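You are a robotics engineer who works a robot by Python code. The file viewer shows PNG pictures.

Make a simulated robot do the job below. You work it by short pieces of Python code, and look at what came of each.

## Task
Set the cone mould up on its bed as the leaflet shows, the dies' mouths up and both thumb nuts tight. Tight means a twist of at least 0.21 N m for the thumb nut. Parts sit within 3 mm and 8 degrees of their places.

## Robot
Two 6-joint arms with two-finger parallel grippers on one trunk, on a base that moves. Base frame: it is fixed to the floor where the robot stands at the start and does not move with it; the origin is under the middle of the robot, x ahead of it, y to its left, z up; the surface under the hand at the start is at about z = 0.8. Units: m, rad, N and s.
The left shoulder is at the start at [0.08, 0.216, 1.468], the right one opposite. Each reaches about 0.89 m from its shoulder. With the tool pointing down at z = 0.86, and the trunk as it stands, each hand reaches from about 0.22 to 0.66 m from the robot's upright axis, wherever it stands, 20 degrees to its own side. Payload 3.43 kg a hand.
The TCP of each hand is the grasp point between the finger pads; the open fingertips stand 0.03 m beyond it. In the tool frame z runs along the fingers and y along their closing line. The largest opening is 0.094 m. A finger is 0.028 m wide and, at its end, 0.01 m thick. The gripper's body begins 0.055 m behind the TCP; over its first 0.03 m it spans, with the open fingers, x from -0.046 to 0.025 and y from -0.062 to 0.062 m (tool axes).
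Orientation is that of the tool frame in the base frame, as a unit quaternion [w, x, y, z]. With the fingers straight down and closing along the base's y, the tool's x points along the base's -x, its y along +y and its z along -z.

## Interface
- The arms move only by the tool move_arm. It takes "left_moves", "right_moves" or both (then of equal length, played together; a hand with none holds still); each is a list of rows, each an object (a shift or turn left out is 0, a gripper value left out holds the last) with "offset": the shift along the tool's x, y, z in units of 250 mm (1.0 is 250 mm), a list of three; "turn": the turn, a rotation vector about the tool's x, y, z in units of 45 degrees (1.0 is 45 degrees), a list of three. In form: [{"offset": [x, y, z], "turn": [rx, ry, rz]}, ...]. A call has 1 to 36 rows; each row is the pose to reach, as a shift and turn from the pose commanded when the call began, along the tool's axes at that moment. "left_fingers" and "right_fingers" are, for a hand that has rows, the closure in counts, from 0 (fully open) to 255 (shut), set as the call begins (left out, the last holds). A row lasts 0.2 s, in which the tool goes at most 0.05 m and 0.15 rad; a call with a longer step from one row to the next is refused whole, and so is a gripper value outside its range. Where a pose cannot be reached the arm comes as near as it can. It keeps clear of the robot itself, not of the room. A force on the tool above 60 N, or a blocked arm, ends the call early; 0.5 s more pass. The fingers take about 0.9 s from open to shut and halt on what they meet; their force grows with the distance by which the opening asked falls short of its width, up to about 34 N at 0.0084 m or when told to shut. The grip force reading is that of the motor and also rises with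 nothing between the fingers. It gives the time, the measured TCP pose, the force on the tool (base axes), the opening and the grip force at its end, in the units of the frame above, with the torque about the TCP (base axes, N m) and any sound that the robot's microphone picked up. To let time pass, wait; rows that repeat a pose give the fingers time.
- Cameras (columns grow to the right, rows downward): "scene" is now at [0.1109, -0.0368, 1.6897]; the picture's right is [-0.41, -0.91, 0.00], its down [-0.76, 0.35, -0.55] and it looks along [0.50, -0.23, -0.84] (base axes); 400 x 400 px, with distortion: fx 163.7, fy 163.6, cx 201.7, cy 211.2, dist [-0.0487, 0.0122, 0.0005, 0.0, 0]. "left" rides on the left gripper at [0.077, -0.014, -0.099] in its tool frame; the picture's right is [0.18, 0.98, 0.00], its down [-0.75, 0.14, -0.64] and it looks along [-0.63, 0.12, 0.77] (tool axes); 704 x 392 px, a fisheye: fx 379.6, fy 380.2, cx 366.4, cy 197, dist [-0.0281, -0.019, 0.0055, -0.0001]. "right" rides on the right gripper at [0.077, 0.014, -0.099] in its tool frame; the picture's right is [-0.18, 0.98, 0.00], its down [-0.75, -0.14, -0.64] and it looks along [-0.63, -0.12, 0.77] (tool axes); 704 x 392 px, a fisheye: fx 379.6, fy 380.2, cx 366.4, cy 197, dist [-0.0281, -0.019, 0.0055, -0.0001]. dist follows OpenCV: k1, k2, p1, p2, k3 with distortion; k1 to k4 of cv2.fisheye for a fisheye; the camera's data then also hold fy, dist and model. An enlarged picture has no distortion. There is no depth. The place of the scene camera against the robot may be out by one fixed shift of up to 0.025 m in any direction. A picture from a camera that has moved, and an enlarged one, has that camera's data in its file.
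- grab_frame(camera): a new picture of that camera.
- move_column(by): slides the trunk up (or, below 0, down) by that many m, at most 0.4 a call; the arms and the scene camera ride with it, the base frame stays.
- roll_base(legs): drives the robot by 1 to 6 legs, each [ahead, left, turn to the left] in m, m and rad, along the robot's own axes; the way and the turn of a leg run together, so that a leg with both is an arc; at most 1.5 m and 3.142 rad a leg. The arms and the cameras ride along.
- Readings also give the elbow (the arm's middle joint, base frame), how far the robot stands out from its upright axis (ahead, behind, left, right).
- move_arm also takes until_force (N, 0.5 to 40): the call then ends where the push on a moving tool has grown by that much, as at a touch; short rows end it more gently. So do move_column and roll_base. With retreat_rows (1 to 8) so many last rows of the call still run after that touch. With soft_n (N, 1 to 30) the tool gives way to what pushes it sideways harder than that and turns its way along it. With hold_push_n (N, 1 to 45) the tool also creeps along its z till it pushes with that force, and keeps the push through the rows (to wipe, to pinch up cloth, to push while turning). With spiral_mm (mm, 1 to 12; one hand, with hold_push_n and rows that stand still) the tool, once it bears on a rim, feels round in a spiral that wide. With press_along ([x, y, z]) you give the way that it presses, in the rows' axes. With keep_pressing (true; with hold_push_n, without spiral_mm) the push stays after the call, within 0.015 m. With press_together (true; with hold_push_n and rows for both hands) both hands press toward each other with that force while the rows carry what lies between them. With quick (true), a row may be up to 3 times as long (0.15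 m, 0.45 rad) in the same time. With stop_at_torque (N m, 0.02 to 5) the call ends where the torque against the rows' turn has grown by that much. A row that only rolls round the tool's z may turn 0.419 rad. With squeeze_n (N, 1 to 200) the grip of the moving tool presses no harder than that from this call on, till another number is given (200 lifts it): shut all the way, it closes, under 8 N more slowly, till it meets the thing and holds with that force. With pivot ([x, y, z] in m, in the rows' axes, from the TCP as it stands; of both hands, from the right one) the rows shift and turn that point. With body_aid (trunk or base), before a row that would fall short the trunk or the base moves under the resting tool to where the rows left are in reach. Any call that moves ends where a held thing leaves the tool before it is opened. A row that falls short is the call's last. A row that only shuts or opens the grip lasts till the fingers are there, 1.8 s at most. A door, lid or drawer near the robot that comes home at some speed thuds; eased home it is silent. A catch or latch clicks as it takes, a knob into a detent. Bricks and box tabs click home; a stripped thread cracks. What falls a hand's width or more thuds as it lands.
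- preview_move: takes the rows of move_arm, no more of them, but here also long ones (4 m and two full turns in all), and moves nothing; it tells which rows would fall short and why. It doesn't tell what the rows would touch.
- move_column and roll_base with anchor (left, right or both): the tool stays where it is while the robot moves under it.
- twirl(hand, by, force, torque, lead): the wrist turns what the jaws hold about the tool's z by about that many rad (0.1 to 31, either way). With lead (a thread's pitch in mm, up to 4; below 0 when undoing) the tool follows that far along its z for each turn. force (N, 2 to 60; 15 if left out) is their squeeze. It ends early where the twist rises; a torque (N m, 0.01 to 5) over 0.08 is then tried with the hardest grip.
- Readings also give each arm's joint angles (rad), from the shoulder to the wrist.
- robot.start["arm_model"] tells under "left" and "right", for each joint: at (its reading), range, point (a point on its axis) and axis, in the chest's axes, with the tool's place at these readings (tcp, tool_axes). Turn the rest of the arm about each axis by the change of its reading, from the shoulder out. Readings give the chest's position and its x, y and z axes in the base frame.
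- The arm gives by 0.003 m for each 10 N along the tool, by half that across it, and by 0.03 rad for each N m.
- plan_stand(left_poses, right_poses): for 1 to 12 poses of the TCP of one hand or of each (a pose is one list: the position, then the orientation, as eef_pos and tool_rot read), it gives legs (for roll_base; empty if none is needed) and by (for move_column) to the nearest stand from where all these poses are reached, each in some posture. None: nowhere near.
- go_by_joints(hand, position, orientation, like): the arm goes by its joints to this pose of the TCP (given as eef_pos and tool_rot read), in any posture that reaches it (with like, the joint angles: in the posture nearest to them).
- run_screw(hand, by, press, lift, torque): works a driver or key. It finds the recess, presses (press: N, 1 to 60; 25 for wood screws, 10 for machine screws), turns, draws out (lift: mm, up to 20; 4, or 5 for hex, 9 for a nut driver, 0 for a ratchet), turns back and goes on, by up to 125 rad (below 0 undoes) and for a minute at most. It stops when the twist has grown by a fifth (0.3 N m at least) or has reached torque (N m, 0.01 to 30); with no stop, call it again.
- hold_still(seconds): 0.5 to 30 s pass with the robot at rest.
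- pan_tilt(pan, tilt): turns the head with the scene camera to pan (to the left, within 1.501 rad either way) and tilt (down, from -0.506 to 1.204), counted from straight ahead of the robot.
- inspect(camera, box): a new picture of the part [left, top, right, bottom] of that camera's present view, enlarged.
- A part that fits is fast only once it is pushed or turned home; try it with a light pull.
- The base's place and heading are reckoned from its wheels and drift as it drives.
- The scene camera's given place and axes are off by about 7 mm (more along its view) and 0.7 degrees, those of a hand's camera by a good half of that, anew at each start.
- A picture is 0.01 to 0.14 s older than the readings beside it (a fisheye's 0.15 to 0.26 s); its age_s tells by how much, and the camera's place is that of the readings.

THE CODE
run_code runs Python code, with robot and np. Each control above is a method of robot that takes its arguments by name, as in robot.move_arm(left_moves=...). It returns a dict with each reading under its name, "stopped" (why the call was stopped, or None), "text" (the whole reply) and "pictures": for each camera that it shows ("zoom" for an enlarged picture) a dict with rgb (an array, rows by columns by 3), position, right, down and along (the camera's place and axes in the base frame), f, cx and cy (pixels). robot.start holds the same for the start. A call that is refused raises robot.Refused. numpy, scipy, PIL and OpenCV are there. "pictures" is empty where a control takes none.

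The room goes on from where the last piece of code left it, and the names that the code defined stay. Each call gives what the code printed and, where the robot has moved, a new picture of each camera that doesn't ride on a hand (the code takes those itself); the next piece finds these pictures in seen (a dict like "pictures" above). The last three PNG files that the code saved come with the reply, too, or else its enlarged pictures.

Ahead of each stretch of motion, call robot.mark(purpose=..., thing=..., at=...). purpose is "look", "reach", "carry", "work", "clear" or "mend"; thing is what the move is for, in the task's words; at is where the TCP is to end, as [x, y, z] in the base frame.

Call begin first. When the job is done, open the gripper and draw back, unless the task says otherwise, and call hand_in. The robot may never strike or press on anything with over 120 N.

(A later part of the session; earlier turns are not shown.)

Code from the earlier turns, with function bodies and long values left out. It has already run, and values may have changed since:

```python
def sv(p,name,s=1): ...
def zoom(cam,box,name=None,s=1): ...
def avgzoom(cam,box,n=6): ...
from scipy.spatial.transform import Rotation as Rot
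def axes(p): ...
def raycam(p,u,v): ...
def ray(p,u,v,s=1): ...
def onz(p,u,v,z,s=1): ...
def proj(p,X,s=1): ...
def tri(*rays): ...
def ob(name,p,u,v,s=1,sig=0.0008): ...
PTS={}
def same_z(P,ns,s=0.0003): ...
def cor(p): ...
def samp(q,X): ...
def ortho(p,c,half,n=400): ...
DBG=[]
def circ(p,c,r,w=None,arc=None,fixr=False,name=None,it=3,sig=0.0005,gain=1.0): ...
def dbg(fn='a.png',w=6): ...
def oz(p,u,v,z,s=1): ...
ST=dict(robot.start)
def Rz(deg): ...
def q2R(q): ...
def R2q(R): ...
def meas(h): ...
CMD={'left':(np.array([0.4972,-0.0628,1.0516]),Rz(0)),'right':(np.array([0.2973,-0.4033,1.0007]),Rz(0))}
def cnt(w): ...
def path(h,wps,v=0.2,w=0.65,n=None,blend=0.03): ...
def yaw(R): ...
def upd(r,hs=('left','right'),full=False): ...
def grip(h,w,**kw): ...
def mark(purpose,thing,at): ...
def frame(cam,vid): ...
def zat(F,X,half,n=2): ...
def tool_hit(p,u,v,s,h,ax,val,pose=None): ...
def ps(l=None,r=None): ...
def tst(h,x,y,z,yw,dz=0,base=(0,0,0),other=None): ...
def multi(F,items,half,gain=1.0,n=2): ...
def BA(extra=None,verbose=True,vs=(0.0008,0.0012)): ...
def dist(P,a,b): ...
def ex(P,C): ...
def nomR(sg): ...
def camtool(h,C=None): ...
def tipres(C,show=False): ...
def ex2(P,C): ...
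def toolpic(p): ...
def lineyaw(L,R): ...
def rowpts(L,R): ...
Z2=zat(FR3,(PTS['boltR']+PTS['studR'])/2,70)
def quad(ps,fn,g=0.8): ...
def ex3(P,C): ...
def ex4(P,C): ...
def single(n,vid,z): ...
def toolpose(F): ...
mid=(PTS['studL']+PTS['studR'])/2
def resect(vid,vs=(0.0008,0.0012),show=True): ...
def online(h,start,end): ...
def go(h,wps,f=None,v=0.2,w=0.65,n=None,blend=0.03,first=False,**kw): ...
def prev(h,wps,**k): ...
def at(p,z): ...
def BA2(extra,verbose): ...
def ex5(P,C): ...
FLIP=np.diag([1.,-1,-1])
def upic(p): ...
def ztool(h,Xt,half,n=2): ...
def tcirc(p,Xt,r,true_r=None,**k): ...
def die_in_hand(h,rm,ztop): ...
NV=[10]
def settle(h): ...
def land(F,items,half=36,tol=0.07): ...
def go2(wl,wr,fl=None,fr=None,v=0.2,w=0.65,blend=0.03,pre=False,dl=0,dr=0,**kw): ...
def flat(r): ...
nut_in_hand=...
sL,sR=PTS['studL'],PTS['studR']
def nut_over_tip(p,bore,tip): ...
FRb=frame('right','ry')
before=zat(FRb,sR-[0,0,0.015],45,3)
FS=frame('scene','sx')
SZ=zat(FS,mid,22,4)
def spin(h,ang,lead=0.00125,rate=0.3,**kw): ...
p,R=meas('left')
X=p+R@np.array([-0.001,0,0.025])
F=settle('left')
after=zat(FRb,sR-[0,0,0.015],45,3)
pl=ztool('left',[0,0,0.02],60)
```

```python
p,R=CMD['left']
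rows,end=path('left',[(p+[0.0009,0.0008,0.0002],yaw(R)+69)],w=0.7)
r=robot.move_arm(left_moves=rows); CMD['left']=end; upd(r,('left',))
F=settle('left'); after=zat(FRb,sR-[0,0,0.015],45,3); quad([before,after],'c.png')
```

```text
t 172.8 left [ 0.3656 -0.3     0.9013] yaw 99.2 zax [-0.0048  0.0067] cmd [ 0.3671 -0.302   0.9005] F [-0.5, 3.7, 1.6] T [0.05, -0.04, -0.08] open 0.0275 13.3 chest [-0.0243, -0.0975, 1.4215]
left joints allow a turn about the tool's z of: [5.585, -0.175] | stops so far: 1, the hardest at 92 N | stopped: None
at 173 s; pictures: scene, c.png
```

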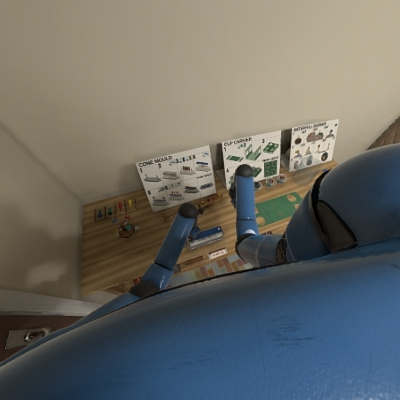

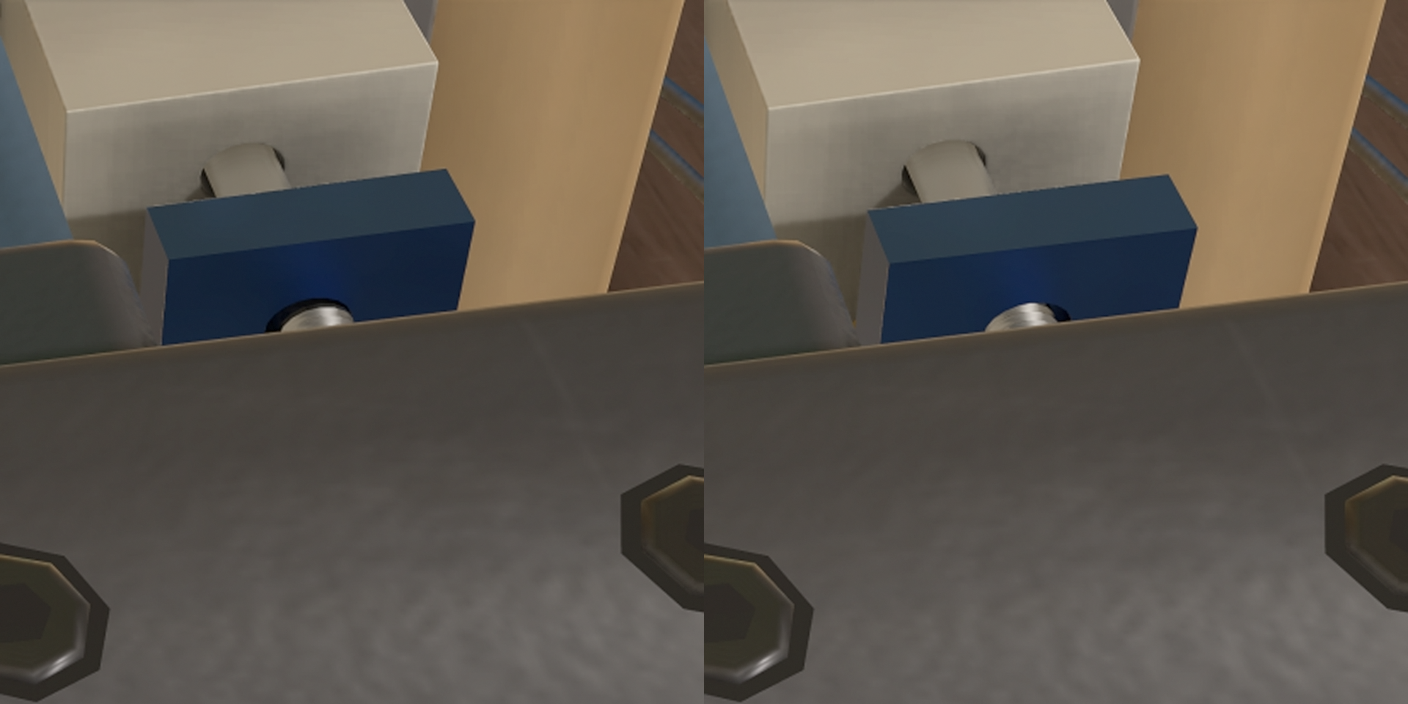

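```python
p,R=CMD['left']
wl=[(at(p,0.945),yaw(R)),([0.40,-0.17,0.96],30),([0.43,-0.06,0.965],-45)]
wr=[(at(sR+[0.006,-0.012,0],0.938),None),(at(sR+[0.0003,-0.0005,0],0.9195),75.6)]
if go2(wl,wr,pre=True,w=0.72,dr=6,blend=0.015):
    mark('clear','left thumb nut',wl[-1][0]); grip('left',0.046,squeeze_n=200)
    mark('carry','right thumb nut',at(sR,0.907)); go2(wl,wr,w=0.72,dr=6,blend=0.015)
    F=settle('right'); sv(F,'b.png',1.5); FLs=frame('left','l%d'%NV[0]); sv(FLs,'a.png',1.5)
    Q=zat(F,PTS['boltR'],85); quad([Q,zat(FLs,mid-[0,0,0.02],65)],'c.png')
```

```text
21 left hand would fall short: row 17, 18, 19, 20, 21 (row 17: joint 5 at its end (1 is at the shoulder); short by 0.012 m and 0.14 rad; the last pose is in reach with the trunk moved by 0.05 m; with body_aid the robot looks for a place from which the rows are in reach) min gap 0.2982991436156038
at 173 s; pictures: scene
```

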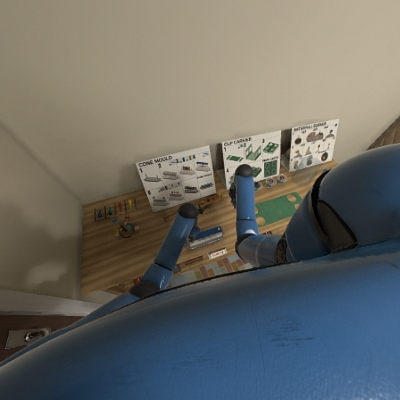

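```python
wl=[(at(p,0.94),yaw(R)),([0.41,-0.18,0.945],30),([0.45,-0.07,0.945],-50)]
if go2(wl,wr,pre=True,w=0.72,dr=6,blend=0.015):
    mark('clear','left thumb nut',wl[-1][0]); grip('left',0.046,squeeze_n=200)
    mark('carry','right thumb nut',at(sR,0.907)); go2(wl,wr,w=0.72,dr=6,blend=0.015)
    F=settle('right'); sv(F,'b.png',1.5); FLs=frame('left','l%d'%NV[0]); sv(FLs,'a.png',1.5)
    Q=zat(F,PTS['boltR'],85); quad([Q,zat(FLs,mid-[0,0,0.02],65)],'c.png')
```

```text
21 every row is in reach min gap 0.2982991436156038
t 174.4 left [ 0.3659 -0.3004  0.9009] yaw 99.4 zax [-0.0048  0.0067] cmd [ 0.3671 -0.302   0.9005] F [-0.2, -0.4, 0.5] T [-0.01, 0.01, 0.0] open 0.0464 0.0 chest [-0.0241, -0.099, 1.4209]
left joints allow a turn about the tool's z of: [5.585, -0.175] | stops so far: 1, the hardest at 92 N | stopped: None
t 179.1 left [ 0.4487 -0.0702  0.9462] yaw -49.9 zax [-0.0028  0.0035] cmd [ 0.45  -0.07   0.945] F [-0.2, 0.6, -0.6] T [0.02, -0.02, 0.02] open 0.0464 0.0 chest [-0.0243, -0.0988, 1.4209]
t 179.1 right [ 0.3276 -0.45    0.9201] yaw 75.8 zax [0. 0.] cmd [ 0.3275 -0.45    0.9195] F [0.6, 0.2, -1.0] T [-0.03, -0.02, -0.03] open 0.0289 34.3 chest [-0.0243, -0.0988, 1.4209]
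left joints allow a turn about the tool's z of: [2.443, -3.316] | right joints allow a turn about the tool's z of: [4.712, -1.222] | stops so far: 1, the hardest at 92 N | stopped: None
at 180 s; pictures: scene, b.png, a.png, c.png
```

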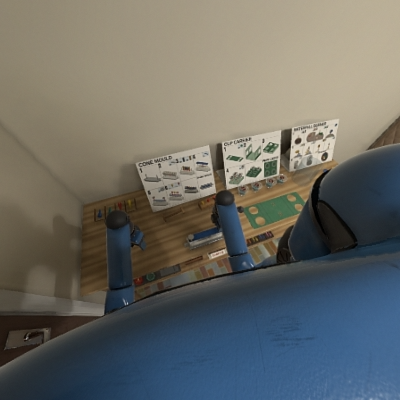

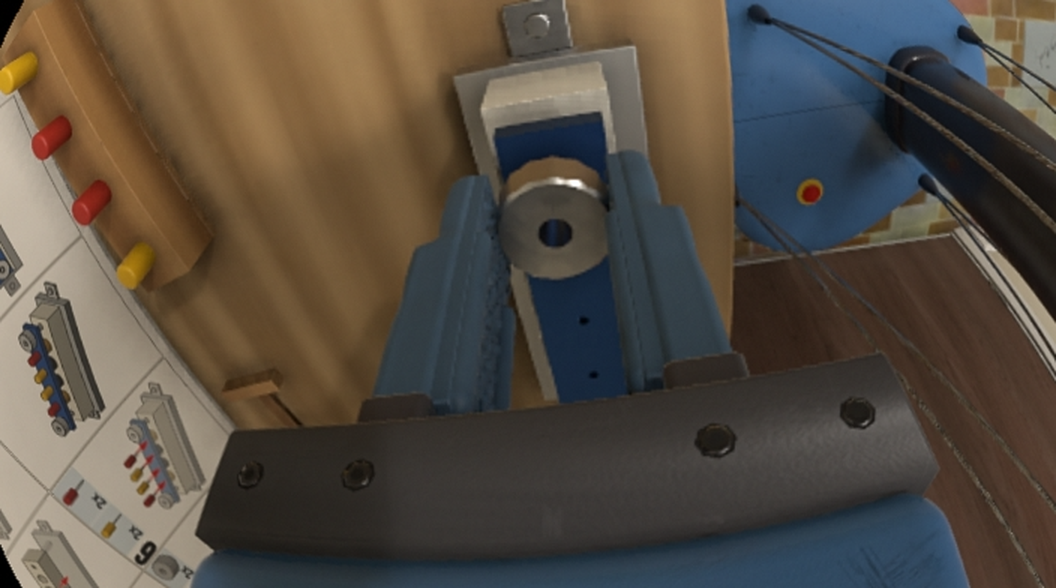

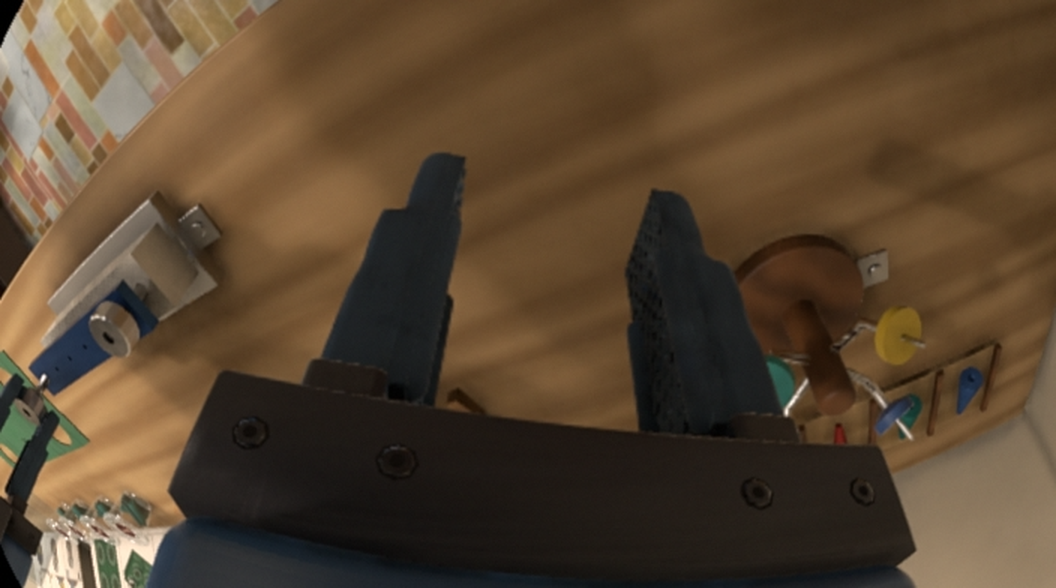

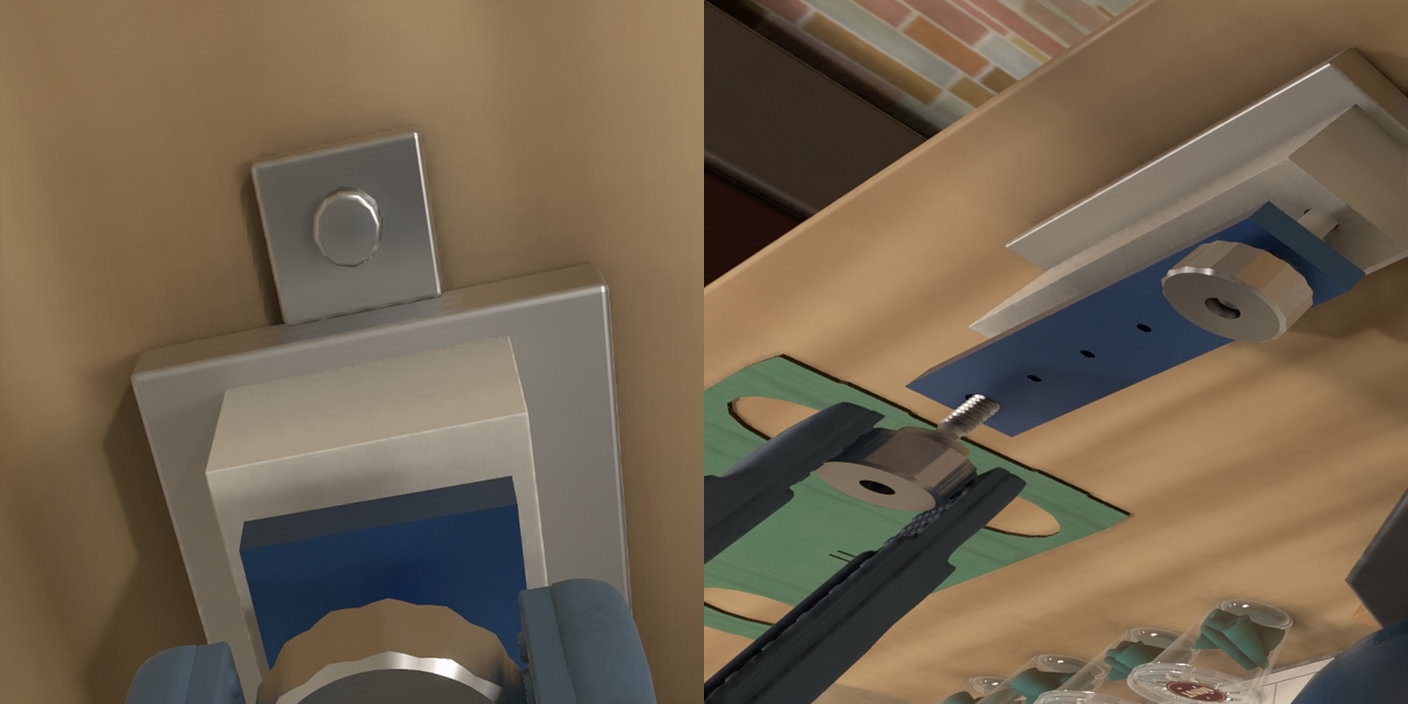

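```python
ob('bedBR',Z2,87,248); PTS['bedBR']=(single('bedBR','r3',0.812)+single('bedBR','r0',0.812))/2; print(single('bedBR','r3',0.812),single('bedBR','r0',0.812))
PTS['pin4']=single('pin4','r9',0.8538)
def pinmarks(F,ns,sig=0.0015):
    for n in ns:
        u,v=proj(cor(F),PTS[n])
        if not(5<u<700 and 0<v<330): continue
        q=zat(F,PTS[n],30); d=PTS[n]-cor(F)['position']; a=np.degrees(np.arctan2(d[1],d[0]))
        circ(q,PTS[n]-[0,0,0.0005],0.0066,w=0.002,it=4,arc=(a-70,a+70),fixr=True,name=n,sig=sig)
ob('boltR',Q,349,233); ob('bedFR',Q,610,287); ob('bedBR',Q,132,379); pinmarks(F,['pin1','pin2','pin3']); resect(F['vid'])
tp,tR=toolpose(F); NR,pr=nut_in_hand('right'); e=tp+tR@(NR+[0,0,0.016])-sR; print(tp,tR[:,2],'bot',e)
for k in '23': circ(zat(F,PTS['p'+k],24),PTS['p'+k]-[0.0008,0,0],0.002,w=0.0012,it=4,name='_p'+k); print(PTS['p'+k])
dbg()
```

```text
[ 0.3561 -0.4757  0.812 ] [ 0.356 -0.476  0.812]
pin1 r28 [ 0.5319 -0.4867  0.8532] dia 13.20 mad 0.049
pin2 r28 [ 0.5286 -0.5266  0.8534] dia 13.20 mad 0.052
pin3 r28 [ 0.5258 -0.5665  0.8533] dia 13.20 mad 0.052
r28 [-0.0015 -0.0009 -0.0006 -0.0003  0.0005 -0.0007] {'boltR': 0.29, 'bedFR': 0.38, 'bedBR': 0.2, 'pin1': 0.19, 'pin2': 0.24, 'pin3': 0.29}
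_t tool [-0.0005  0.0002 -0.018 ] dia 8.75 mad 0.002
nut top [ 0.     -0.0002  0.0173]
[ 0.3271 -0.4495  0.9193] [-0.0004 -0.001  -1.    ] bot [ 0.     -0.      0.0039]
_p2 r28 [ 0.35   -0.3616  0.868 ] dia 3.86 mad 0.036
[ 0.3501 -0.362   0.868 ]
_p3 r28 [ 0.3424 -0.3902  0.868 ] dia 3.95 mad 0.017
[ 0.3426 -0.391   0.868 ]
at 180 s; pictures: a.png
```

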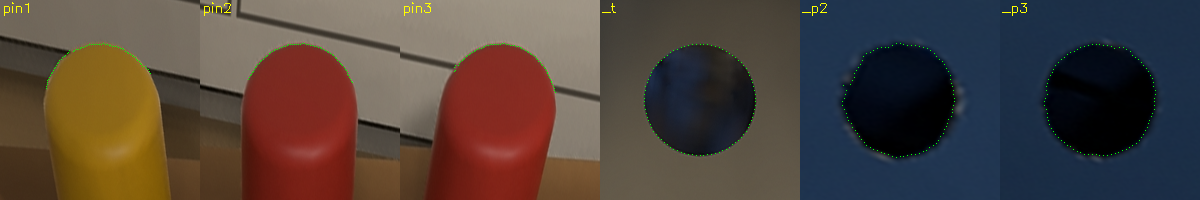

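```python
r=go('right',[(at(CMD['right'][0],0.901),None)],until_force=4,v=0.015)
if r['stopped'] and 0.9035<meas('right')[0][2]<0.9095:
    mark('work','right thumb nut',at(sR,0.901))
    r=upd(robot.twirl(hand='right',by=31,lead=1.25,torque=0.3),('right',)); CMD['right']=meas('right')
    F=settle('right'); sv(F,'b.png',1.5)
pr=ztool('right',[0,0,0.02],60); quad([pr,zat(FLs,mid-[0,0,0.02],65)],'c.png')
```

```text
t 181.5 right [ 0.329  -0.4487  0.9076] yaw 75.8 zax [-0.0028  0.0004] cmd [ 0.3275 -0.45    0.9076] F [0.9, 0.4, 0.7] T [-0.04, 0.01, 0.0] open 0.0289 33.9 chest [-0.0243, -0.0986, 1.4209]
right joints allow a turn about the tool's z of: [4.712, -1.222] | stops so far: 1, the hardest at 92 N | stopped in row 7 (right hand): the force on the tool changed by as much as was asked; the commanded pose now lies on the row's line, as far along as the tool got | stopped: stopped in row 7 (right hand): the force on the tool changed by as much as was asked; the commanded pose now lies on the row's line, as far along as the tool got
t 249.0 right [ 0.3278 -0.4504  0.8986] yaw -88.7 zax [-0.0058  0.0084] cmd [ 0.3275 -0.45    0.9076] F [1.0, 0.2, 0.6] T [-0.01, 0.04, 0.02] open 0.0449 0.0 chest [-0.0241, -0.0987, 1.4209]
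stops so far: 1, the hardest at 92 N | fingers rolled: 24.068 | strokes: 11 | stopped: the twist at the wrist rose to the torque asked for | stopped: the twist at the wrist rose to the torque asked for
at 250 s; pictures: scene, b.png, c.png
```

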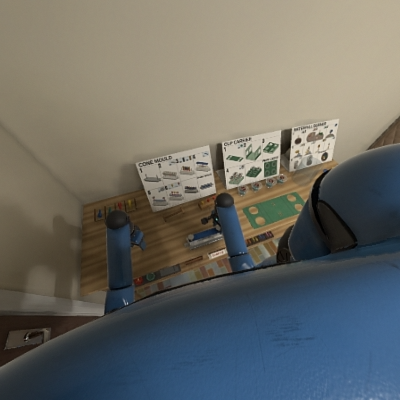

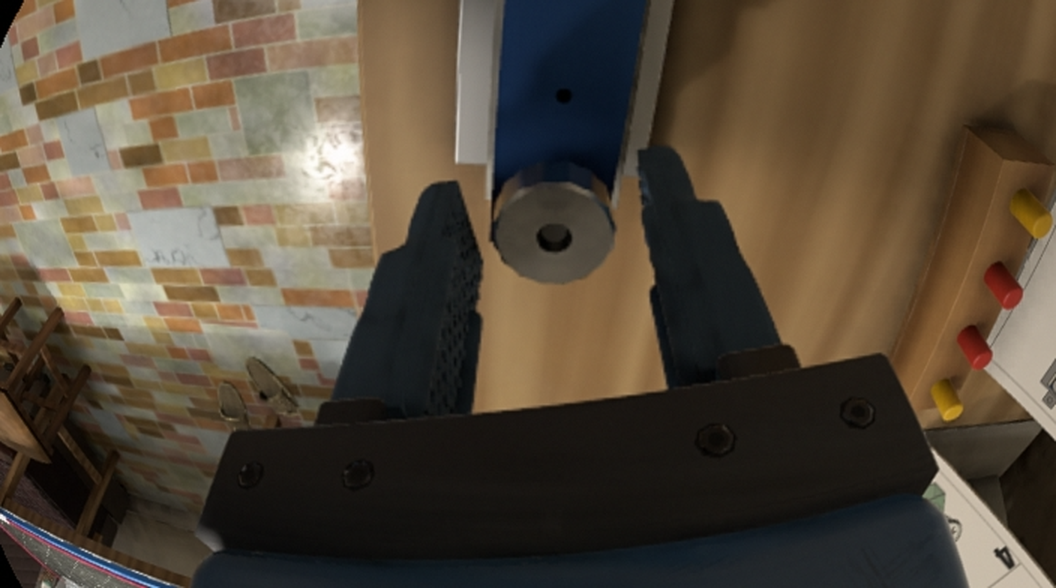

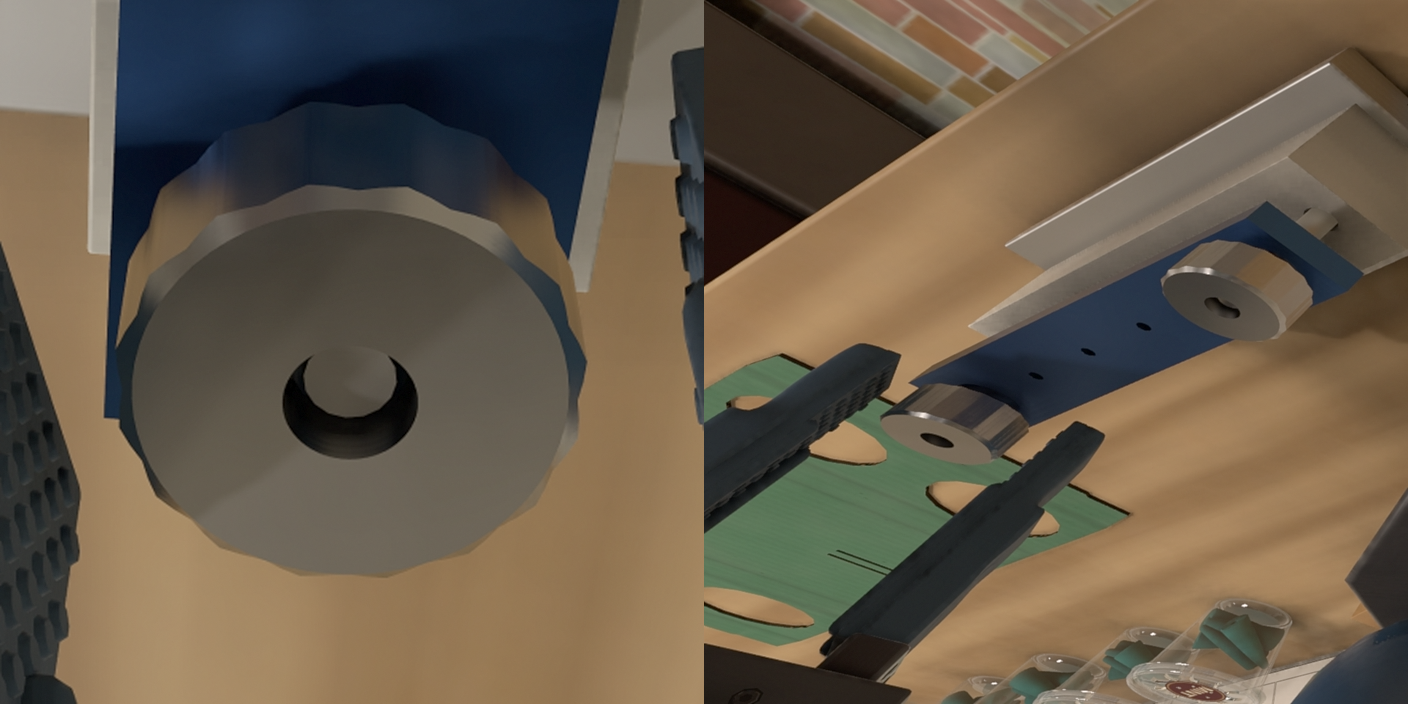

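```python
nut_over_tip(pr,(350,402),(350,379)); nut_over_tip(pl,(358,376),(358,355)); DBG.clear()
p,R=CMD['right']
wr=[(at(p,0.928),yaw(R)+3),(at(mid,0.935),0),(at(sL+[0.0005,-0.0007,0],0.924),90)]
if prev('right',wr,w=0.72,blend=0.012):
    mark('reach','left thumb nut',at(sL,0.902)); go('right',wr,w=0.72,blend=0.012)
    F=settle('right'); sv(F,'b.png',1.5)
    pn=ztool('right',[0,0,0.04],55); t=tcirc(pn,[0,0,0.039],0.00435,w=0.002,it=5,arc=(70,290),fixr=True)
    tp,tR=toolpose(F); print(tp,t,tp+tR@t,sL); dbg()
```

```text
_bore tool [-0.0018  0.0007 -0.018 ] dia 8.91 mad 0.015
_tip tool [ 0.0019  0.0001 -0.0152] dia 5.94 mad 0.015
nut top in tool [ 0.     -0.0004  0.0152] above tip 0.0028822950910190803
_bore tool [ 0.0001 -0.0002 -0.018 ] dia 8.68 mad 0.003
_tip tool [ 0.0017  0.0001 -0.0183] dia 6.08 mad 0.016
nut top in tool [-0.0001  0.0003  0.0183] above tip 0.0027066222723347317
24 every row is in reach
t 254.6 right [ 0.3641 -0.3023  0.9247] yaw 90.1 zax [-0.0014 -0.0042] cmd [ 0.3652 -0.3032  0.924 ] F [0.2, 0.1, 0.1] T [-0.01, 0.01, 0.01] open 0.0449 0.1 chest [-0.0242, -0.0985, 1.4209]
right joints allow a turn about the tool's z of: [4.363, -1.396] | stops so far: 1, the hardest at 92 N | stopped: None
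_t tool [ 0.0002  0.0005 -0.039 ] dia 8.70 mad 0.036
[ 0.3657 -0.303   0.9258] [ 0.0002 -0.0005  0.039 ] [ 0.3661 -0.3032  0.8868] [ 0.3647 -0.3025  0.8821]
at 255 s; pictures: scene, b.png, a.png
```

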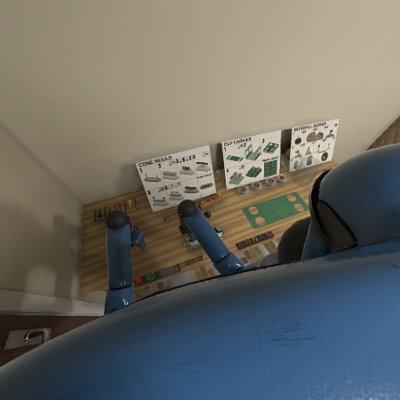

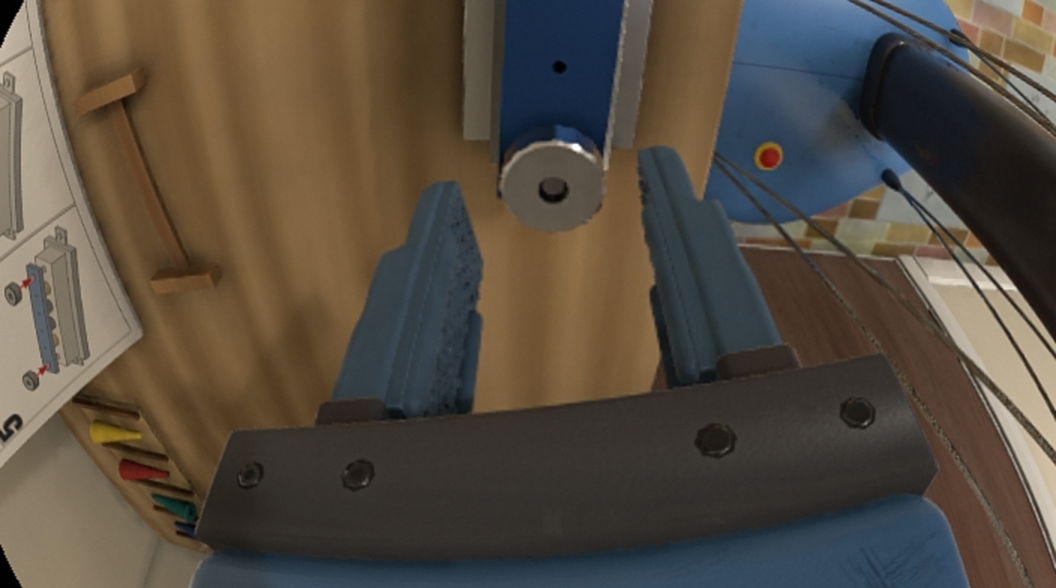

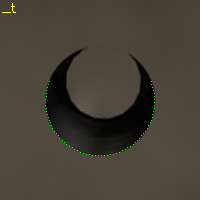

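```python
p,R=CMD['right']
r=go('right',[(p+R@(t-[0,0,0.0175]),None)],f=0.04,until_force=6)
if not r['stopped']:
    mark('work','left thumb nut',at(sL,0.902))
    r=upd(robot.twirl(hand='right',by=3,lead=1.25,torque=0.3),('right',)); CMD['right']=meas('right')
    F=settle('right'); sv(F,'b.png',1.5)
    pr2=ztool('right',[0,0,0.02],60); quad([pr2,zat(FLs,mid-[0,0,0.02],65)],'c.png')
```

```text
t 256.3 right [ 0.366  -0.3027  0.9045] yaw 90.0 zax [-0.0028 -0.0057] cmd [ 0.3657 -0.3034  0.9025] F [-0.4, -0.8, 0.6] T [0.0, -0.01, 0.01] open 0.0402 0.1 chest [-0.0242, -0.0986, 1.4209]
right joints allow a turn about the tool's z of: [4.363, -1.396] | stops so far: 1, the hardest at 92 N | stopped: None
t 263.7 right [ 0.3668 -0.3022  0.9035] yaw -81.6 zax [-0.0015  0.0013] cmd [ 0.3657 -0.3034  0.9025] F [0.4, 0.0, 0.5] T [-0.02, 0.03, 0.0] open 0.0442 0.1 chest [-0.0242, -0.0986, 1.4209]
stops so far: 1, the hardest at 92 N | fingers rolled: 3.002 | strokes: 2 | stopped: None
at 264 s; pictures: scene, b.png, c.png
```

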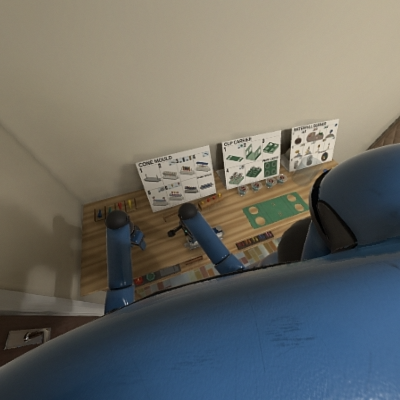

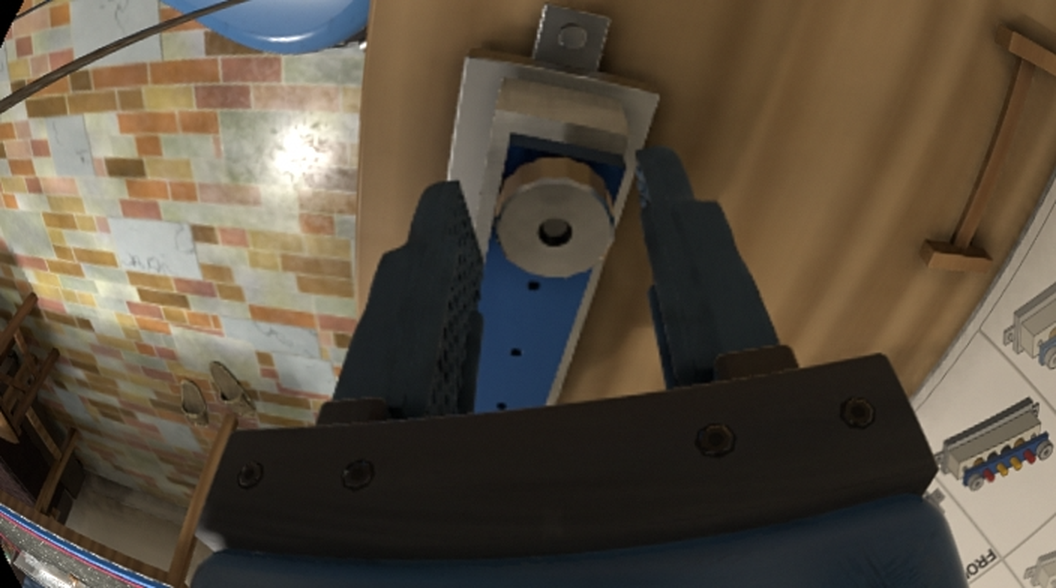

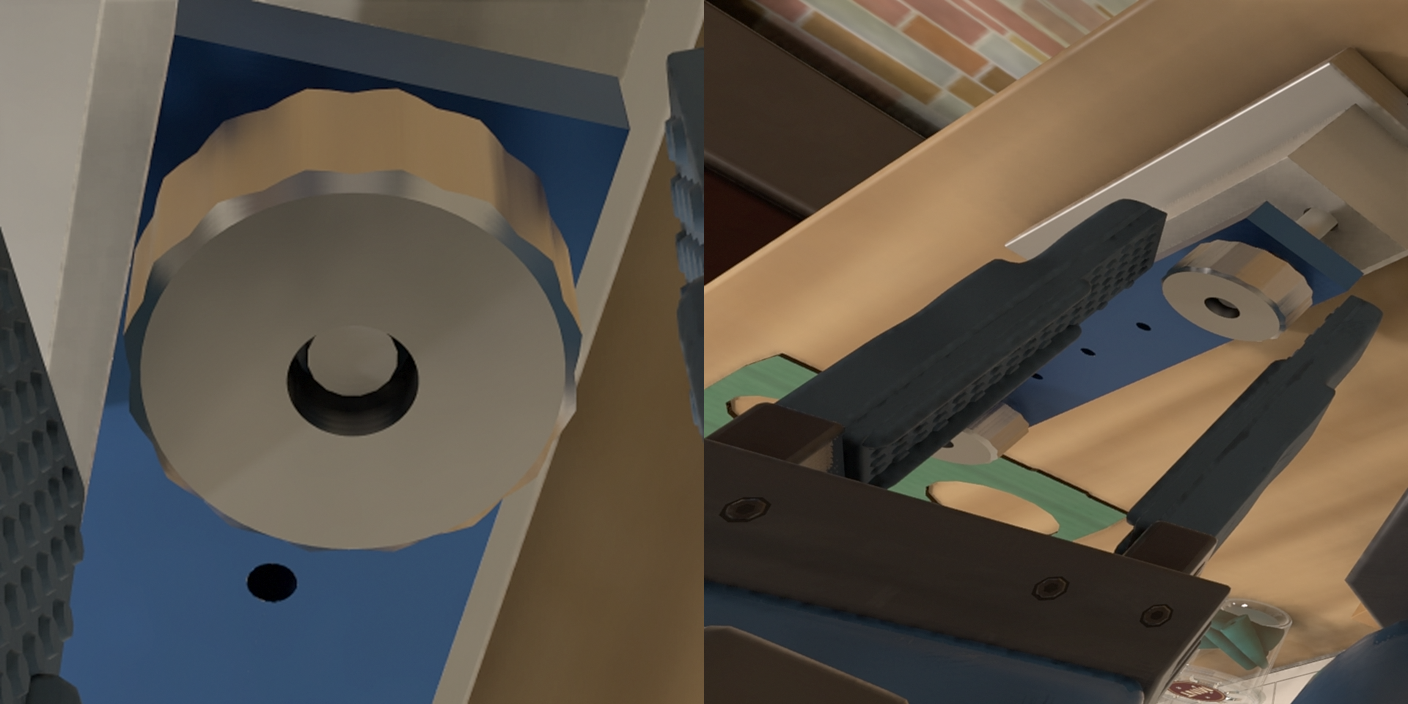

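```python
nut_over_tip(pr2,(353,381),(352,357))
q=upic(pn); print(proj(q,FLIP@t))
a,ra=circ(q,FLIP@t,0.00435,w=0.0005,arc=(70,290),name='_bore'); a=q['position']+(a-q['position'])*0.00435/ra
b,rb=circ(q,a+[0.0016,0,0],0.00293,w=0.0005,arc=(95,265),name='_tip'); o=q['position']; print('before',(np.linalg.norm((a-o)[:2])/np.linalg.norm((b-o)[:2])-1)*(o[2]-a[2]))
dbg()
grip('right',0,squeeze_n=200)
g0=ztool('right',[0,0,0.02],60)
def wind(h,ang,step=0.03,tq=0.27):
    n=int(round(ang/step)); rows=[dict(turn=[0,0,step*(i+1)/(np.pi/4)]) for i in range(n)]
    j0=ST[h+'_joint angles'][6]; r=robot.move_arm(**{h+'_moves':rows},stop_at_torque=tq); upd(r,(h,)); print('turned',ST[h+'_joint angles'][6]-j0); CMD[h]=meas(h); return r
r=wind('right',0.6)
g1=ztool('right',[0,0,0.02],60); quad([g0,g1],'c.png')
```

```text
_bore tool [-0.0002  0.0003 -0.018 ] dia 8.59 mad 0.001
_tip tool [ 0.0007  0.0001 -0.0195] dia 5.98 mad 0.016
nut top in tool [-0.0012 -0.0004  0.0195] above tip 0.0028719953654736522
[344.7032 372.6533]
_bore tool [ 0.0001  0.0005 -0.039 ] dia 8.53 mad 0.008
_tip tool [ 0.0001  0.0005 -0.0417] dia 5.99 mad 0.015
before 0.002891587404387739
t 265.2 right [ 0.3665 -0.3018  0.9037] yaw -81.6 zax [-0.0015  0.0013] cmd [ 0.3668 -0.3022  0.9035] F [1.6, -0.7, 0.4] T [0.14, 0.16, 0.02] open 0.0271 34.3 chest [-0.0242, -0.0986, 1.4209]
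right joints allow a turn about the tool's z of: [1.396, -4.363] | stops so far: 1, the hardest at 92 N | stopped: None
t 266.0 right [ 0.3665 -0.3017  0.9037] yaw -82.0 zax [-0.0015  0.0013] cmd [ 0.3668 -0.3022  0.9035] F [0.5, 0.7, 0.1] T [0.06, -0.08, -0.12] open 0.0271 34.1 chest [-0.0244, -0.098, 1.421]
right joints allow a turn about the tool's z of: [1.396, -4.363] | stops so far: 1, the hardest at 92 N | stopped in row 2 (right hand): the torque grew by the amount asked; the commanded pose is now the measured one | stopped: stopped in row 2 (right hand): the torque grew by the amount asked; the commanded pose is now the measured one
turned 0.007000000000000117
at 266 s; pictures: scene, a.png, c.png
```

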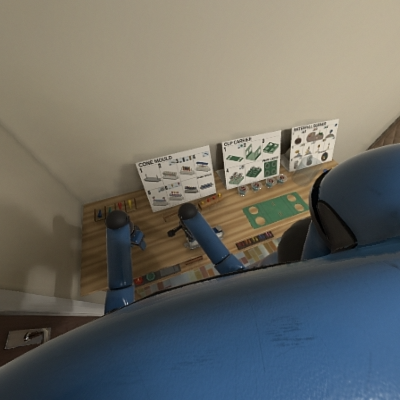

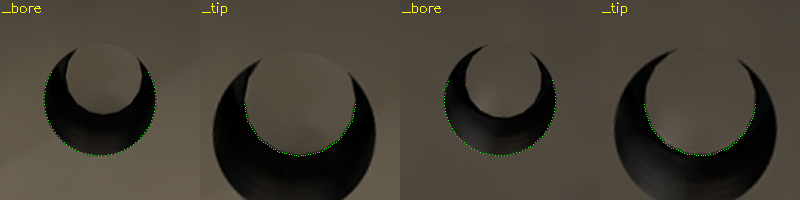

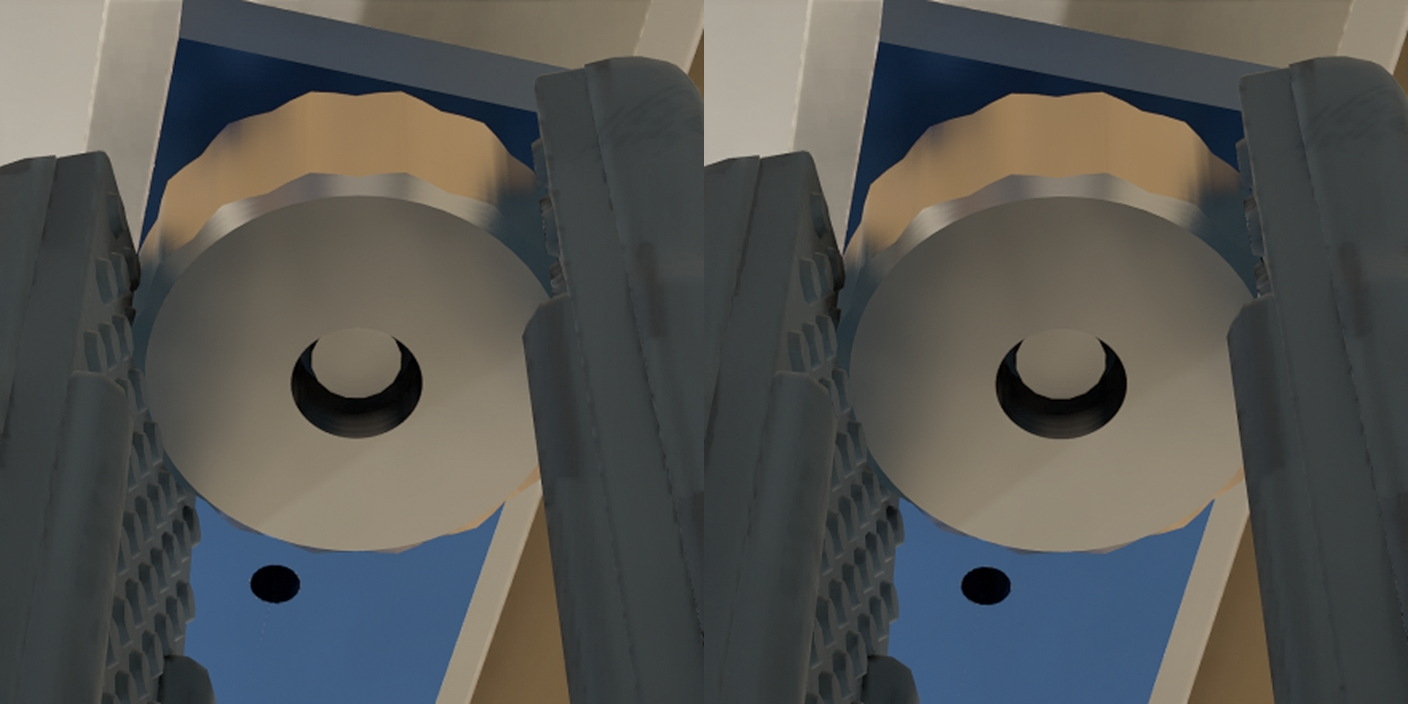

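```python
def nudge(h,a):
    r=robot.move_arm(**{h+'_moves':[dict(turn=[0,0,a/2/(np.pi/4)]),dict(turn=[0,0,a/(np.pi/4)])]}); upd(r,(h,)); print('j7',ST[h+'_joint angles'][6]); return r
r=nudge('right',0.014)
r=upd(robot.hold_still(seconds=0.5),('right',)); print(ST['right_joint angles'][6])
```

```text
t 266.6 right [ 0.3665 -0.3017  0.9037] yaw -82.0 zax [-0.0015  0.0013] cmd [ 0.3665 -0.3017  0.9037] F [-0.4, 0.1, 0.1] T [0.13, -0.23, 0.15] open 0.0271 33.9 chest [-0.0244, -0.0982, 1.421]
right joints allow a turn about the tool's z of: [1.396, -4.363] | stops so far: 1, the hardest at 92 N | stopped: None
j7 1.499
t 267.1 right [ 0.3665 -0.3017  0.9036] yaw -82.0 zax [-0.0015  0.0013] cmd [ 0.3665 -0.3017  0.9037] F [-1.1, -0.1, 1.5] T [-0.08, 0.27, 0.19] open 0.0271 34.3 chest [-0.0243, -0.0982, 1.421]
stops so far: 1, the hardest at 92 N | stopped: None
1.499
at 267 s; pictures: scene
```

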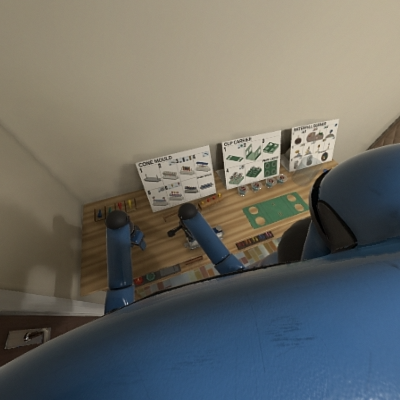

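```python
r=nudge('right',0.008)
r=upd(robot.hold_still(seconds=0.5),('right',)); print(ST['right_joint angles'][6])
```

```text
t 267.6 right [ 0.3665 -0.3017  0.9036] yaw -82.3 zax [-0.0002  0.0028] cmd [ 0.3665 -0.3017  0.9037] F [0.0, -0.1, 1.1] T [-0.03, 0.16, 0.47] open 0.0271 33.9 chest [-0.0243, -0.0982, 1.421]
right joints allow a turn about the tool's z of: [1.396, -4.363] | stops so far: 1, the hardest at 92 N | stopped: None
j7 1.503
t 268.1 right [ 0.3665 -0.3017  0.9036] yaw -82.5 zax [-0.0015  0.0013] cmd [ 0.3665 -0.3017  0.9037] F [-0.6, 0.6, 0.5] T [0.09, -0.21, 0.35] open 0.0271 33.8 chest [-0.0243, -0.0982, 1.421]
stops so far: 1, the hardest at 92 N | stopped: None
1.506
at 268 s; pictures: scene
```

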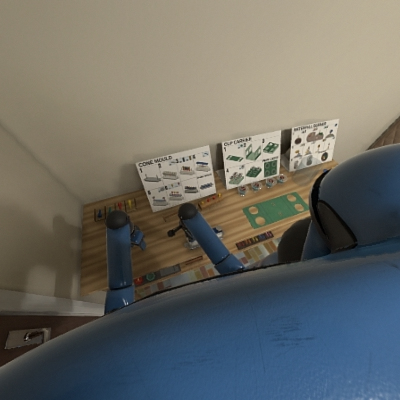

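```python
p,R=CMD['right']; CMD['right']=(p,R@Rot.from_rotvec([0,0,0.022]).as_matrix())
wr=[(at(p,0.93),yaw(R)),(at(sR+[0.0015,0.001,0],0.93),-88.7),(at(sR+[0.0015,0,0],0.921),-88.7)]
if prev('right',wr,blend=0.012):
    mark('clear','left thumb nut',wr[0][0]); grip('right',0.044)
    mark('reach','right thumb nut',at(sR,0.903)); go('right',wr,blend=0.012,v=0.16)
    F=settle('right'); sv(F,'b.png',1.5)
    pn=ztool('right',[0,0,0.037],55); t=tcirc(pn,[0,0,0.037],0.00435,w=0.002,it=5,arc=(70,290),fixr=True); t=tcirc(pn,t,0.00435,0.00435,w=0.0005,arc=(70,290)); print(t)
    dbg(); quad([pn,zat(FLs,mid-[0,0,0.02],65)],'c.png')
```

```text
7 every row is in reach
t 268.8 right [ 0.3667 -0.3025  0.9039] yaw -82.9 zax [-0.0015  0.0013] cmd [ 0.3665 -0.3017  0.9037] F [0.0, -0.6, -0.4] T [0.01, 0.03, -0.01] open 0.0442 0.1 chest [-0.0245, -0.0984, 1.421]
right joints allow a turn about the tool's z of: [1.396, -4.363] | stops so far: 1, the hardest at 92 N | stopped: None
t 270.8 right [ 0.3259 -0.4505  0.9213] yaw -88.2 zax [-0.0014 -0.0014] cmd [ 0.3287 -0.4495  0.921 ] F [-1.0, 0.2, 0.2] T [-0.02, 0.02, -0.01] open 0.0442 0.1 chest [-0.0241, -0.0979, 1.421]
right joints allow a turn about the tool's z of: [1.745, -4.014] | stops so far: 1, the hardest at 92 N | stopped: None
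_t tool [ 0.0004 -0.0011 -0.037 ] dia 8.70 mad 0.016
_t tool [ 0.0003 -0.0011 -0.037 ] dia 8.64 mad 0.008
[-0.0002  0.001   0.038 ]
at 271 s; pictures: scene, b.png, a.png, c.png
```

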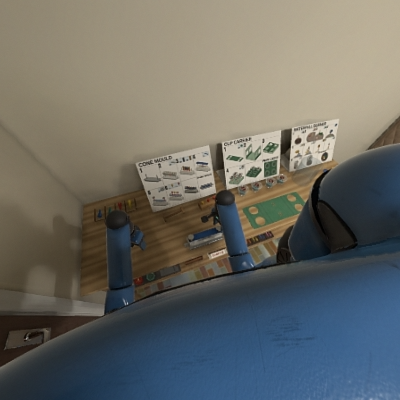

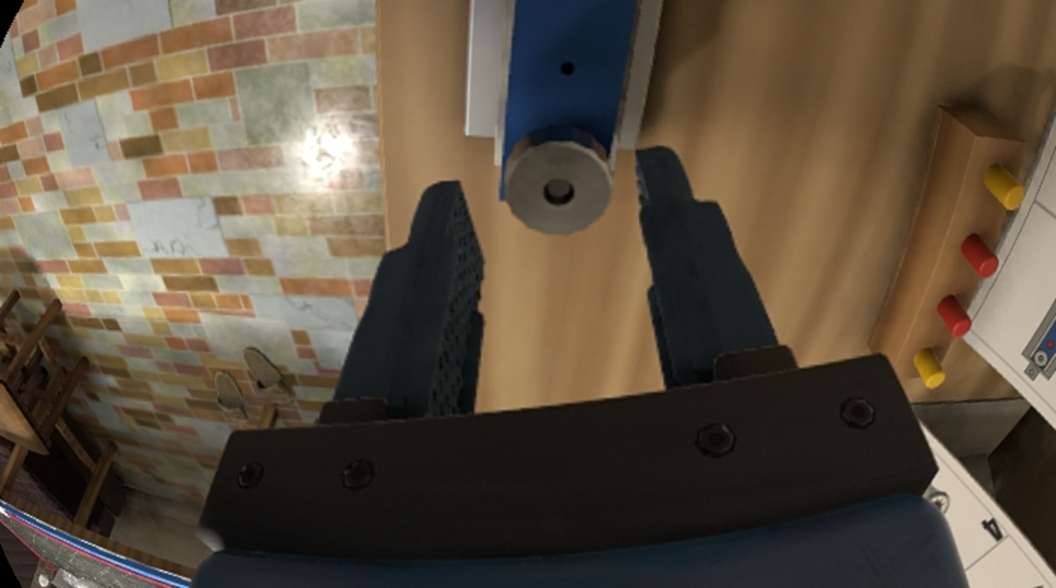

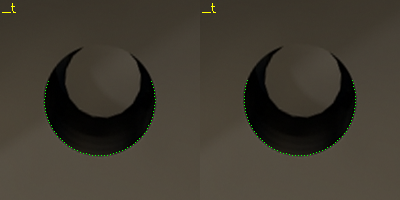

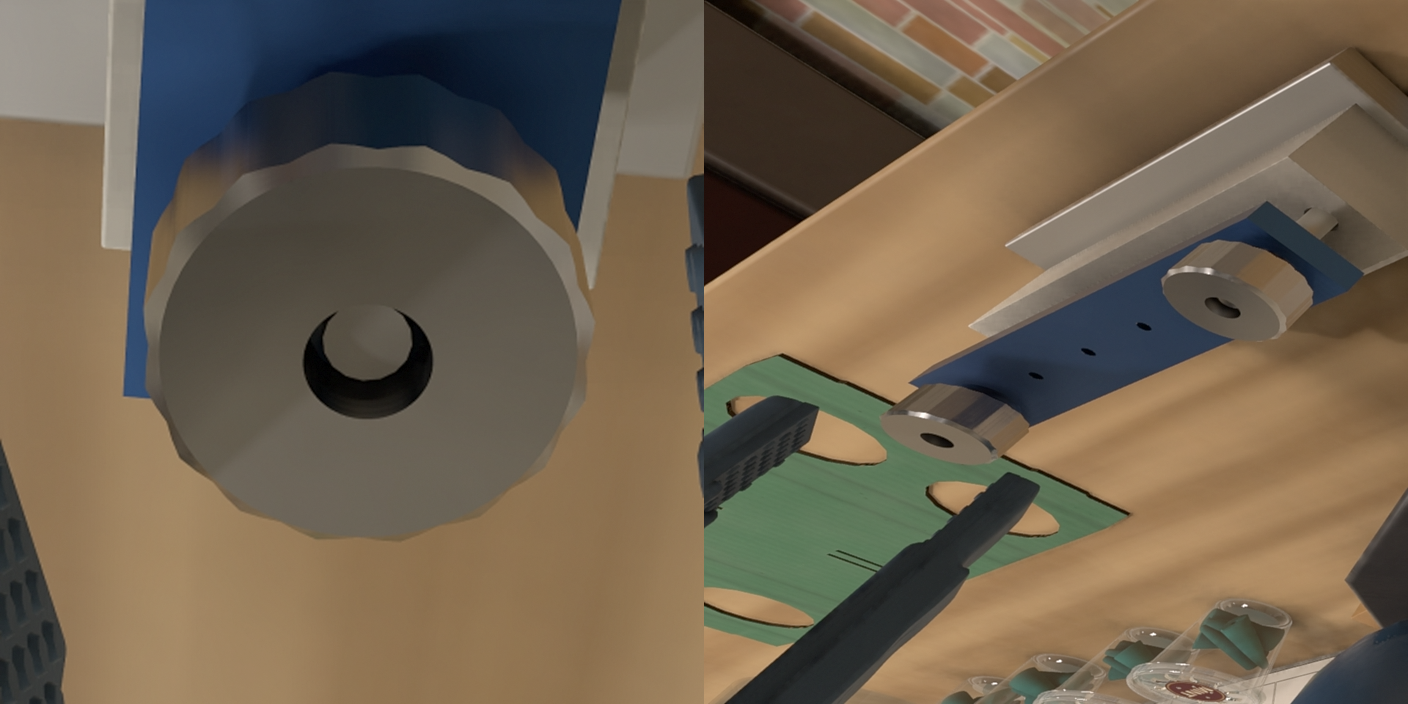

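```python
p,R=CMD['right']
r=go('right',[(p+R@(t-[0,0,0.0175]),None)],f=0.038,until_force=6)
if not r['stopped']:
    mark('work','right thumb nut',at(sR,0.903)); grip('right',0)
    a=float(np.clip((0.31-ST['right_torque'][2])/23,0.006,0.02)); print(a)
    nudge('right',a); r=upd(robot.hold_still(seconds=0.5),('right',)); print(ST['right_joint angles'][6])
```

```text
t 272.5 right [ 0.3288 -0.4492  0.8996] yaw -88.4 zax [-0.0028 -0.0029] cmd [ 0.3297 -0.4497  0.9005] F [-0.4, 0.1, 0.4] T [0.01, -0.01, 0.01] open 0.038 0.0 chest [-0.0242, -0.0982, 1.421]
right joints allow a turn about the tool's z of: [1.745, -4.014] | stops so far: 1, the hardest at 92 N | stopped: None
t 273.2 right [ 0.3279 -0.4489  0.9   ] yaw -88.5 zax [-0.0056 -0.0029] cmd [ 0.3297 -0.4497  0.9005] F [-3.6, 0.0, -0.4] T [0.04, -0.04, 0.0] open 0.0271 34.1 chest [-0.0249, -0.0982, 1.421]
right joints allow a turn about the tool's z of: [1.745, -4.014] | stops so far: 1, the hardest at 92 N | stopped: None
0.013478260869565217
t 273.9 right [ 0.3279 -0.4489  0.9   ] yaw -88.7 zax [-0.0028 -0.    ] cmd [ 0.3297 -0.4497  0.9005] F [-1.5, 0.3, 0.6] T [0.1, 0.22, 0.18] open 0.0271 33.9 chest [-0.0249, -0.0983, 1.421]
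right joints allow a turn about the tool's z of: [1.745, -4.189] | stops so far: 1, the hardest at 92 N | stopped: None
j7 1.171
t 274.4 right [ 0.3278 -0.4489  0.9001] yaw -88.9 zax [-0.0028 -0.0029] cmd [ 0.3297 -0.4497  0.9005] F [-0.8, 1.1, -0.5] T [0.01, 0.03, 0.18] open 0.0271 33.4 chest [-0.0248, -0.098, 1.421]
stops so far: 1, the hardest at 92 N | stopped: None
1.173
at 274 s; pictures: scene
```

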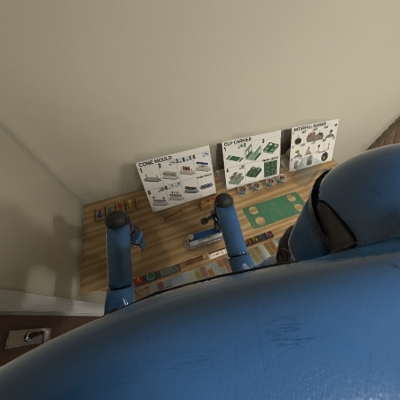

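```python
nudge('right',0.008); r=upd(robot.hold_still(seconds=0.5),('right',)); print(ST['right_joint angles'][6])
```

```text
t 274.9 right [ 0.3278 -0.449   0.9   ] yaw -89.2 zax [-0.0014 -0.0014] cmd [ 0.3297 -0.4497  0.9005] F [-3.9, 0.6, 0.4] T [-0.02, -0.2, 0.18] open 0.0271 34.0 chest [-0.0248, -0.0992, 1.4209]
right joints allow a turn about the tool's z of: [1.745, -4.189] | stops so far: 1, the hardest at 92 N | stopped: None
j7 1.178
t 275.4 right [ 0.3279 -0.449   0.9   ] yaw -89.2 zax [-0.0028 -0.0028] cmd [ 0.3297 -0.4497  0.9005] F [-3.8, -0.4, 1.2] T [0.15, 0.2, 0.15] open 0.0272 33.9 chest [-0.0247, -0.0992, 1.4209]
stops so far: 1, the hardest at 92 N | stopped: None
1.18
at 275 s; pictures: scene
```

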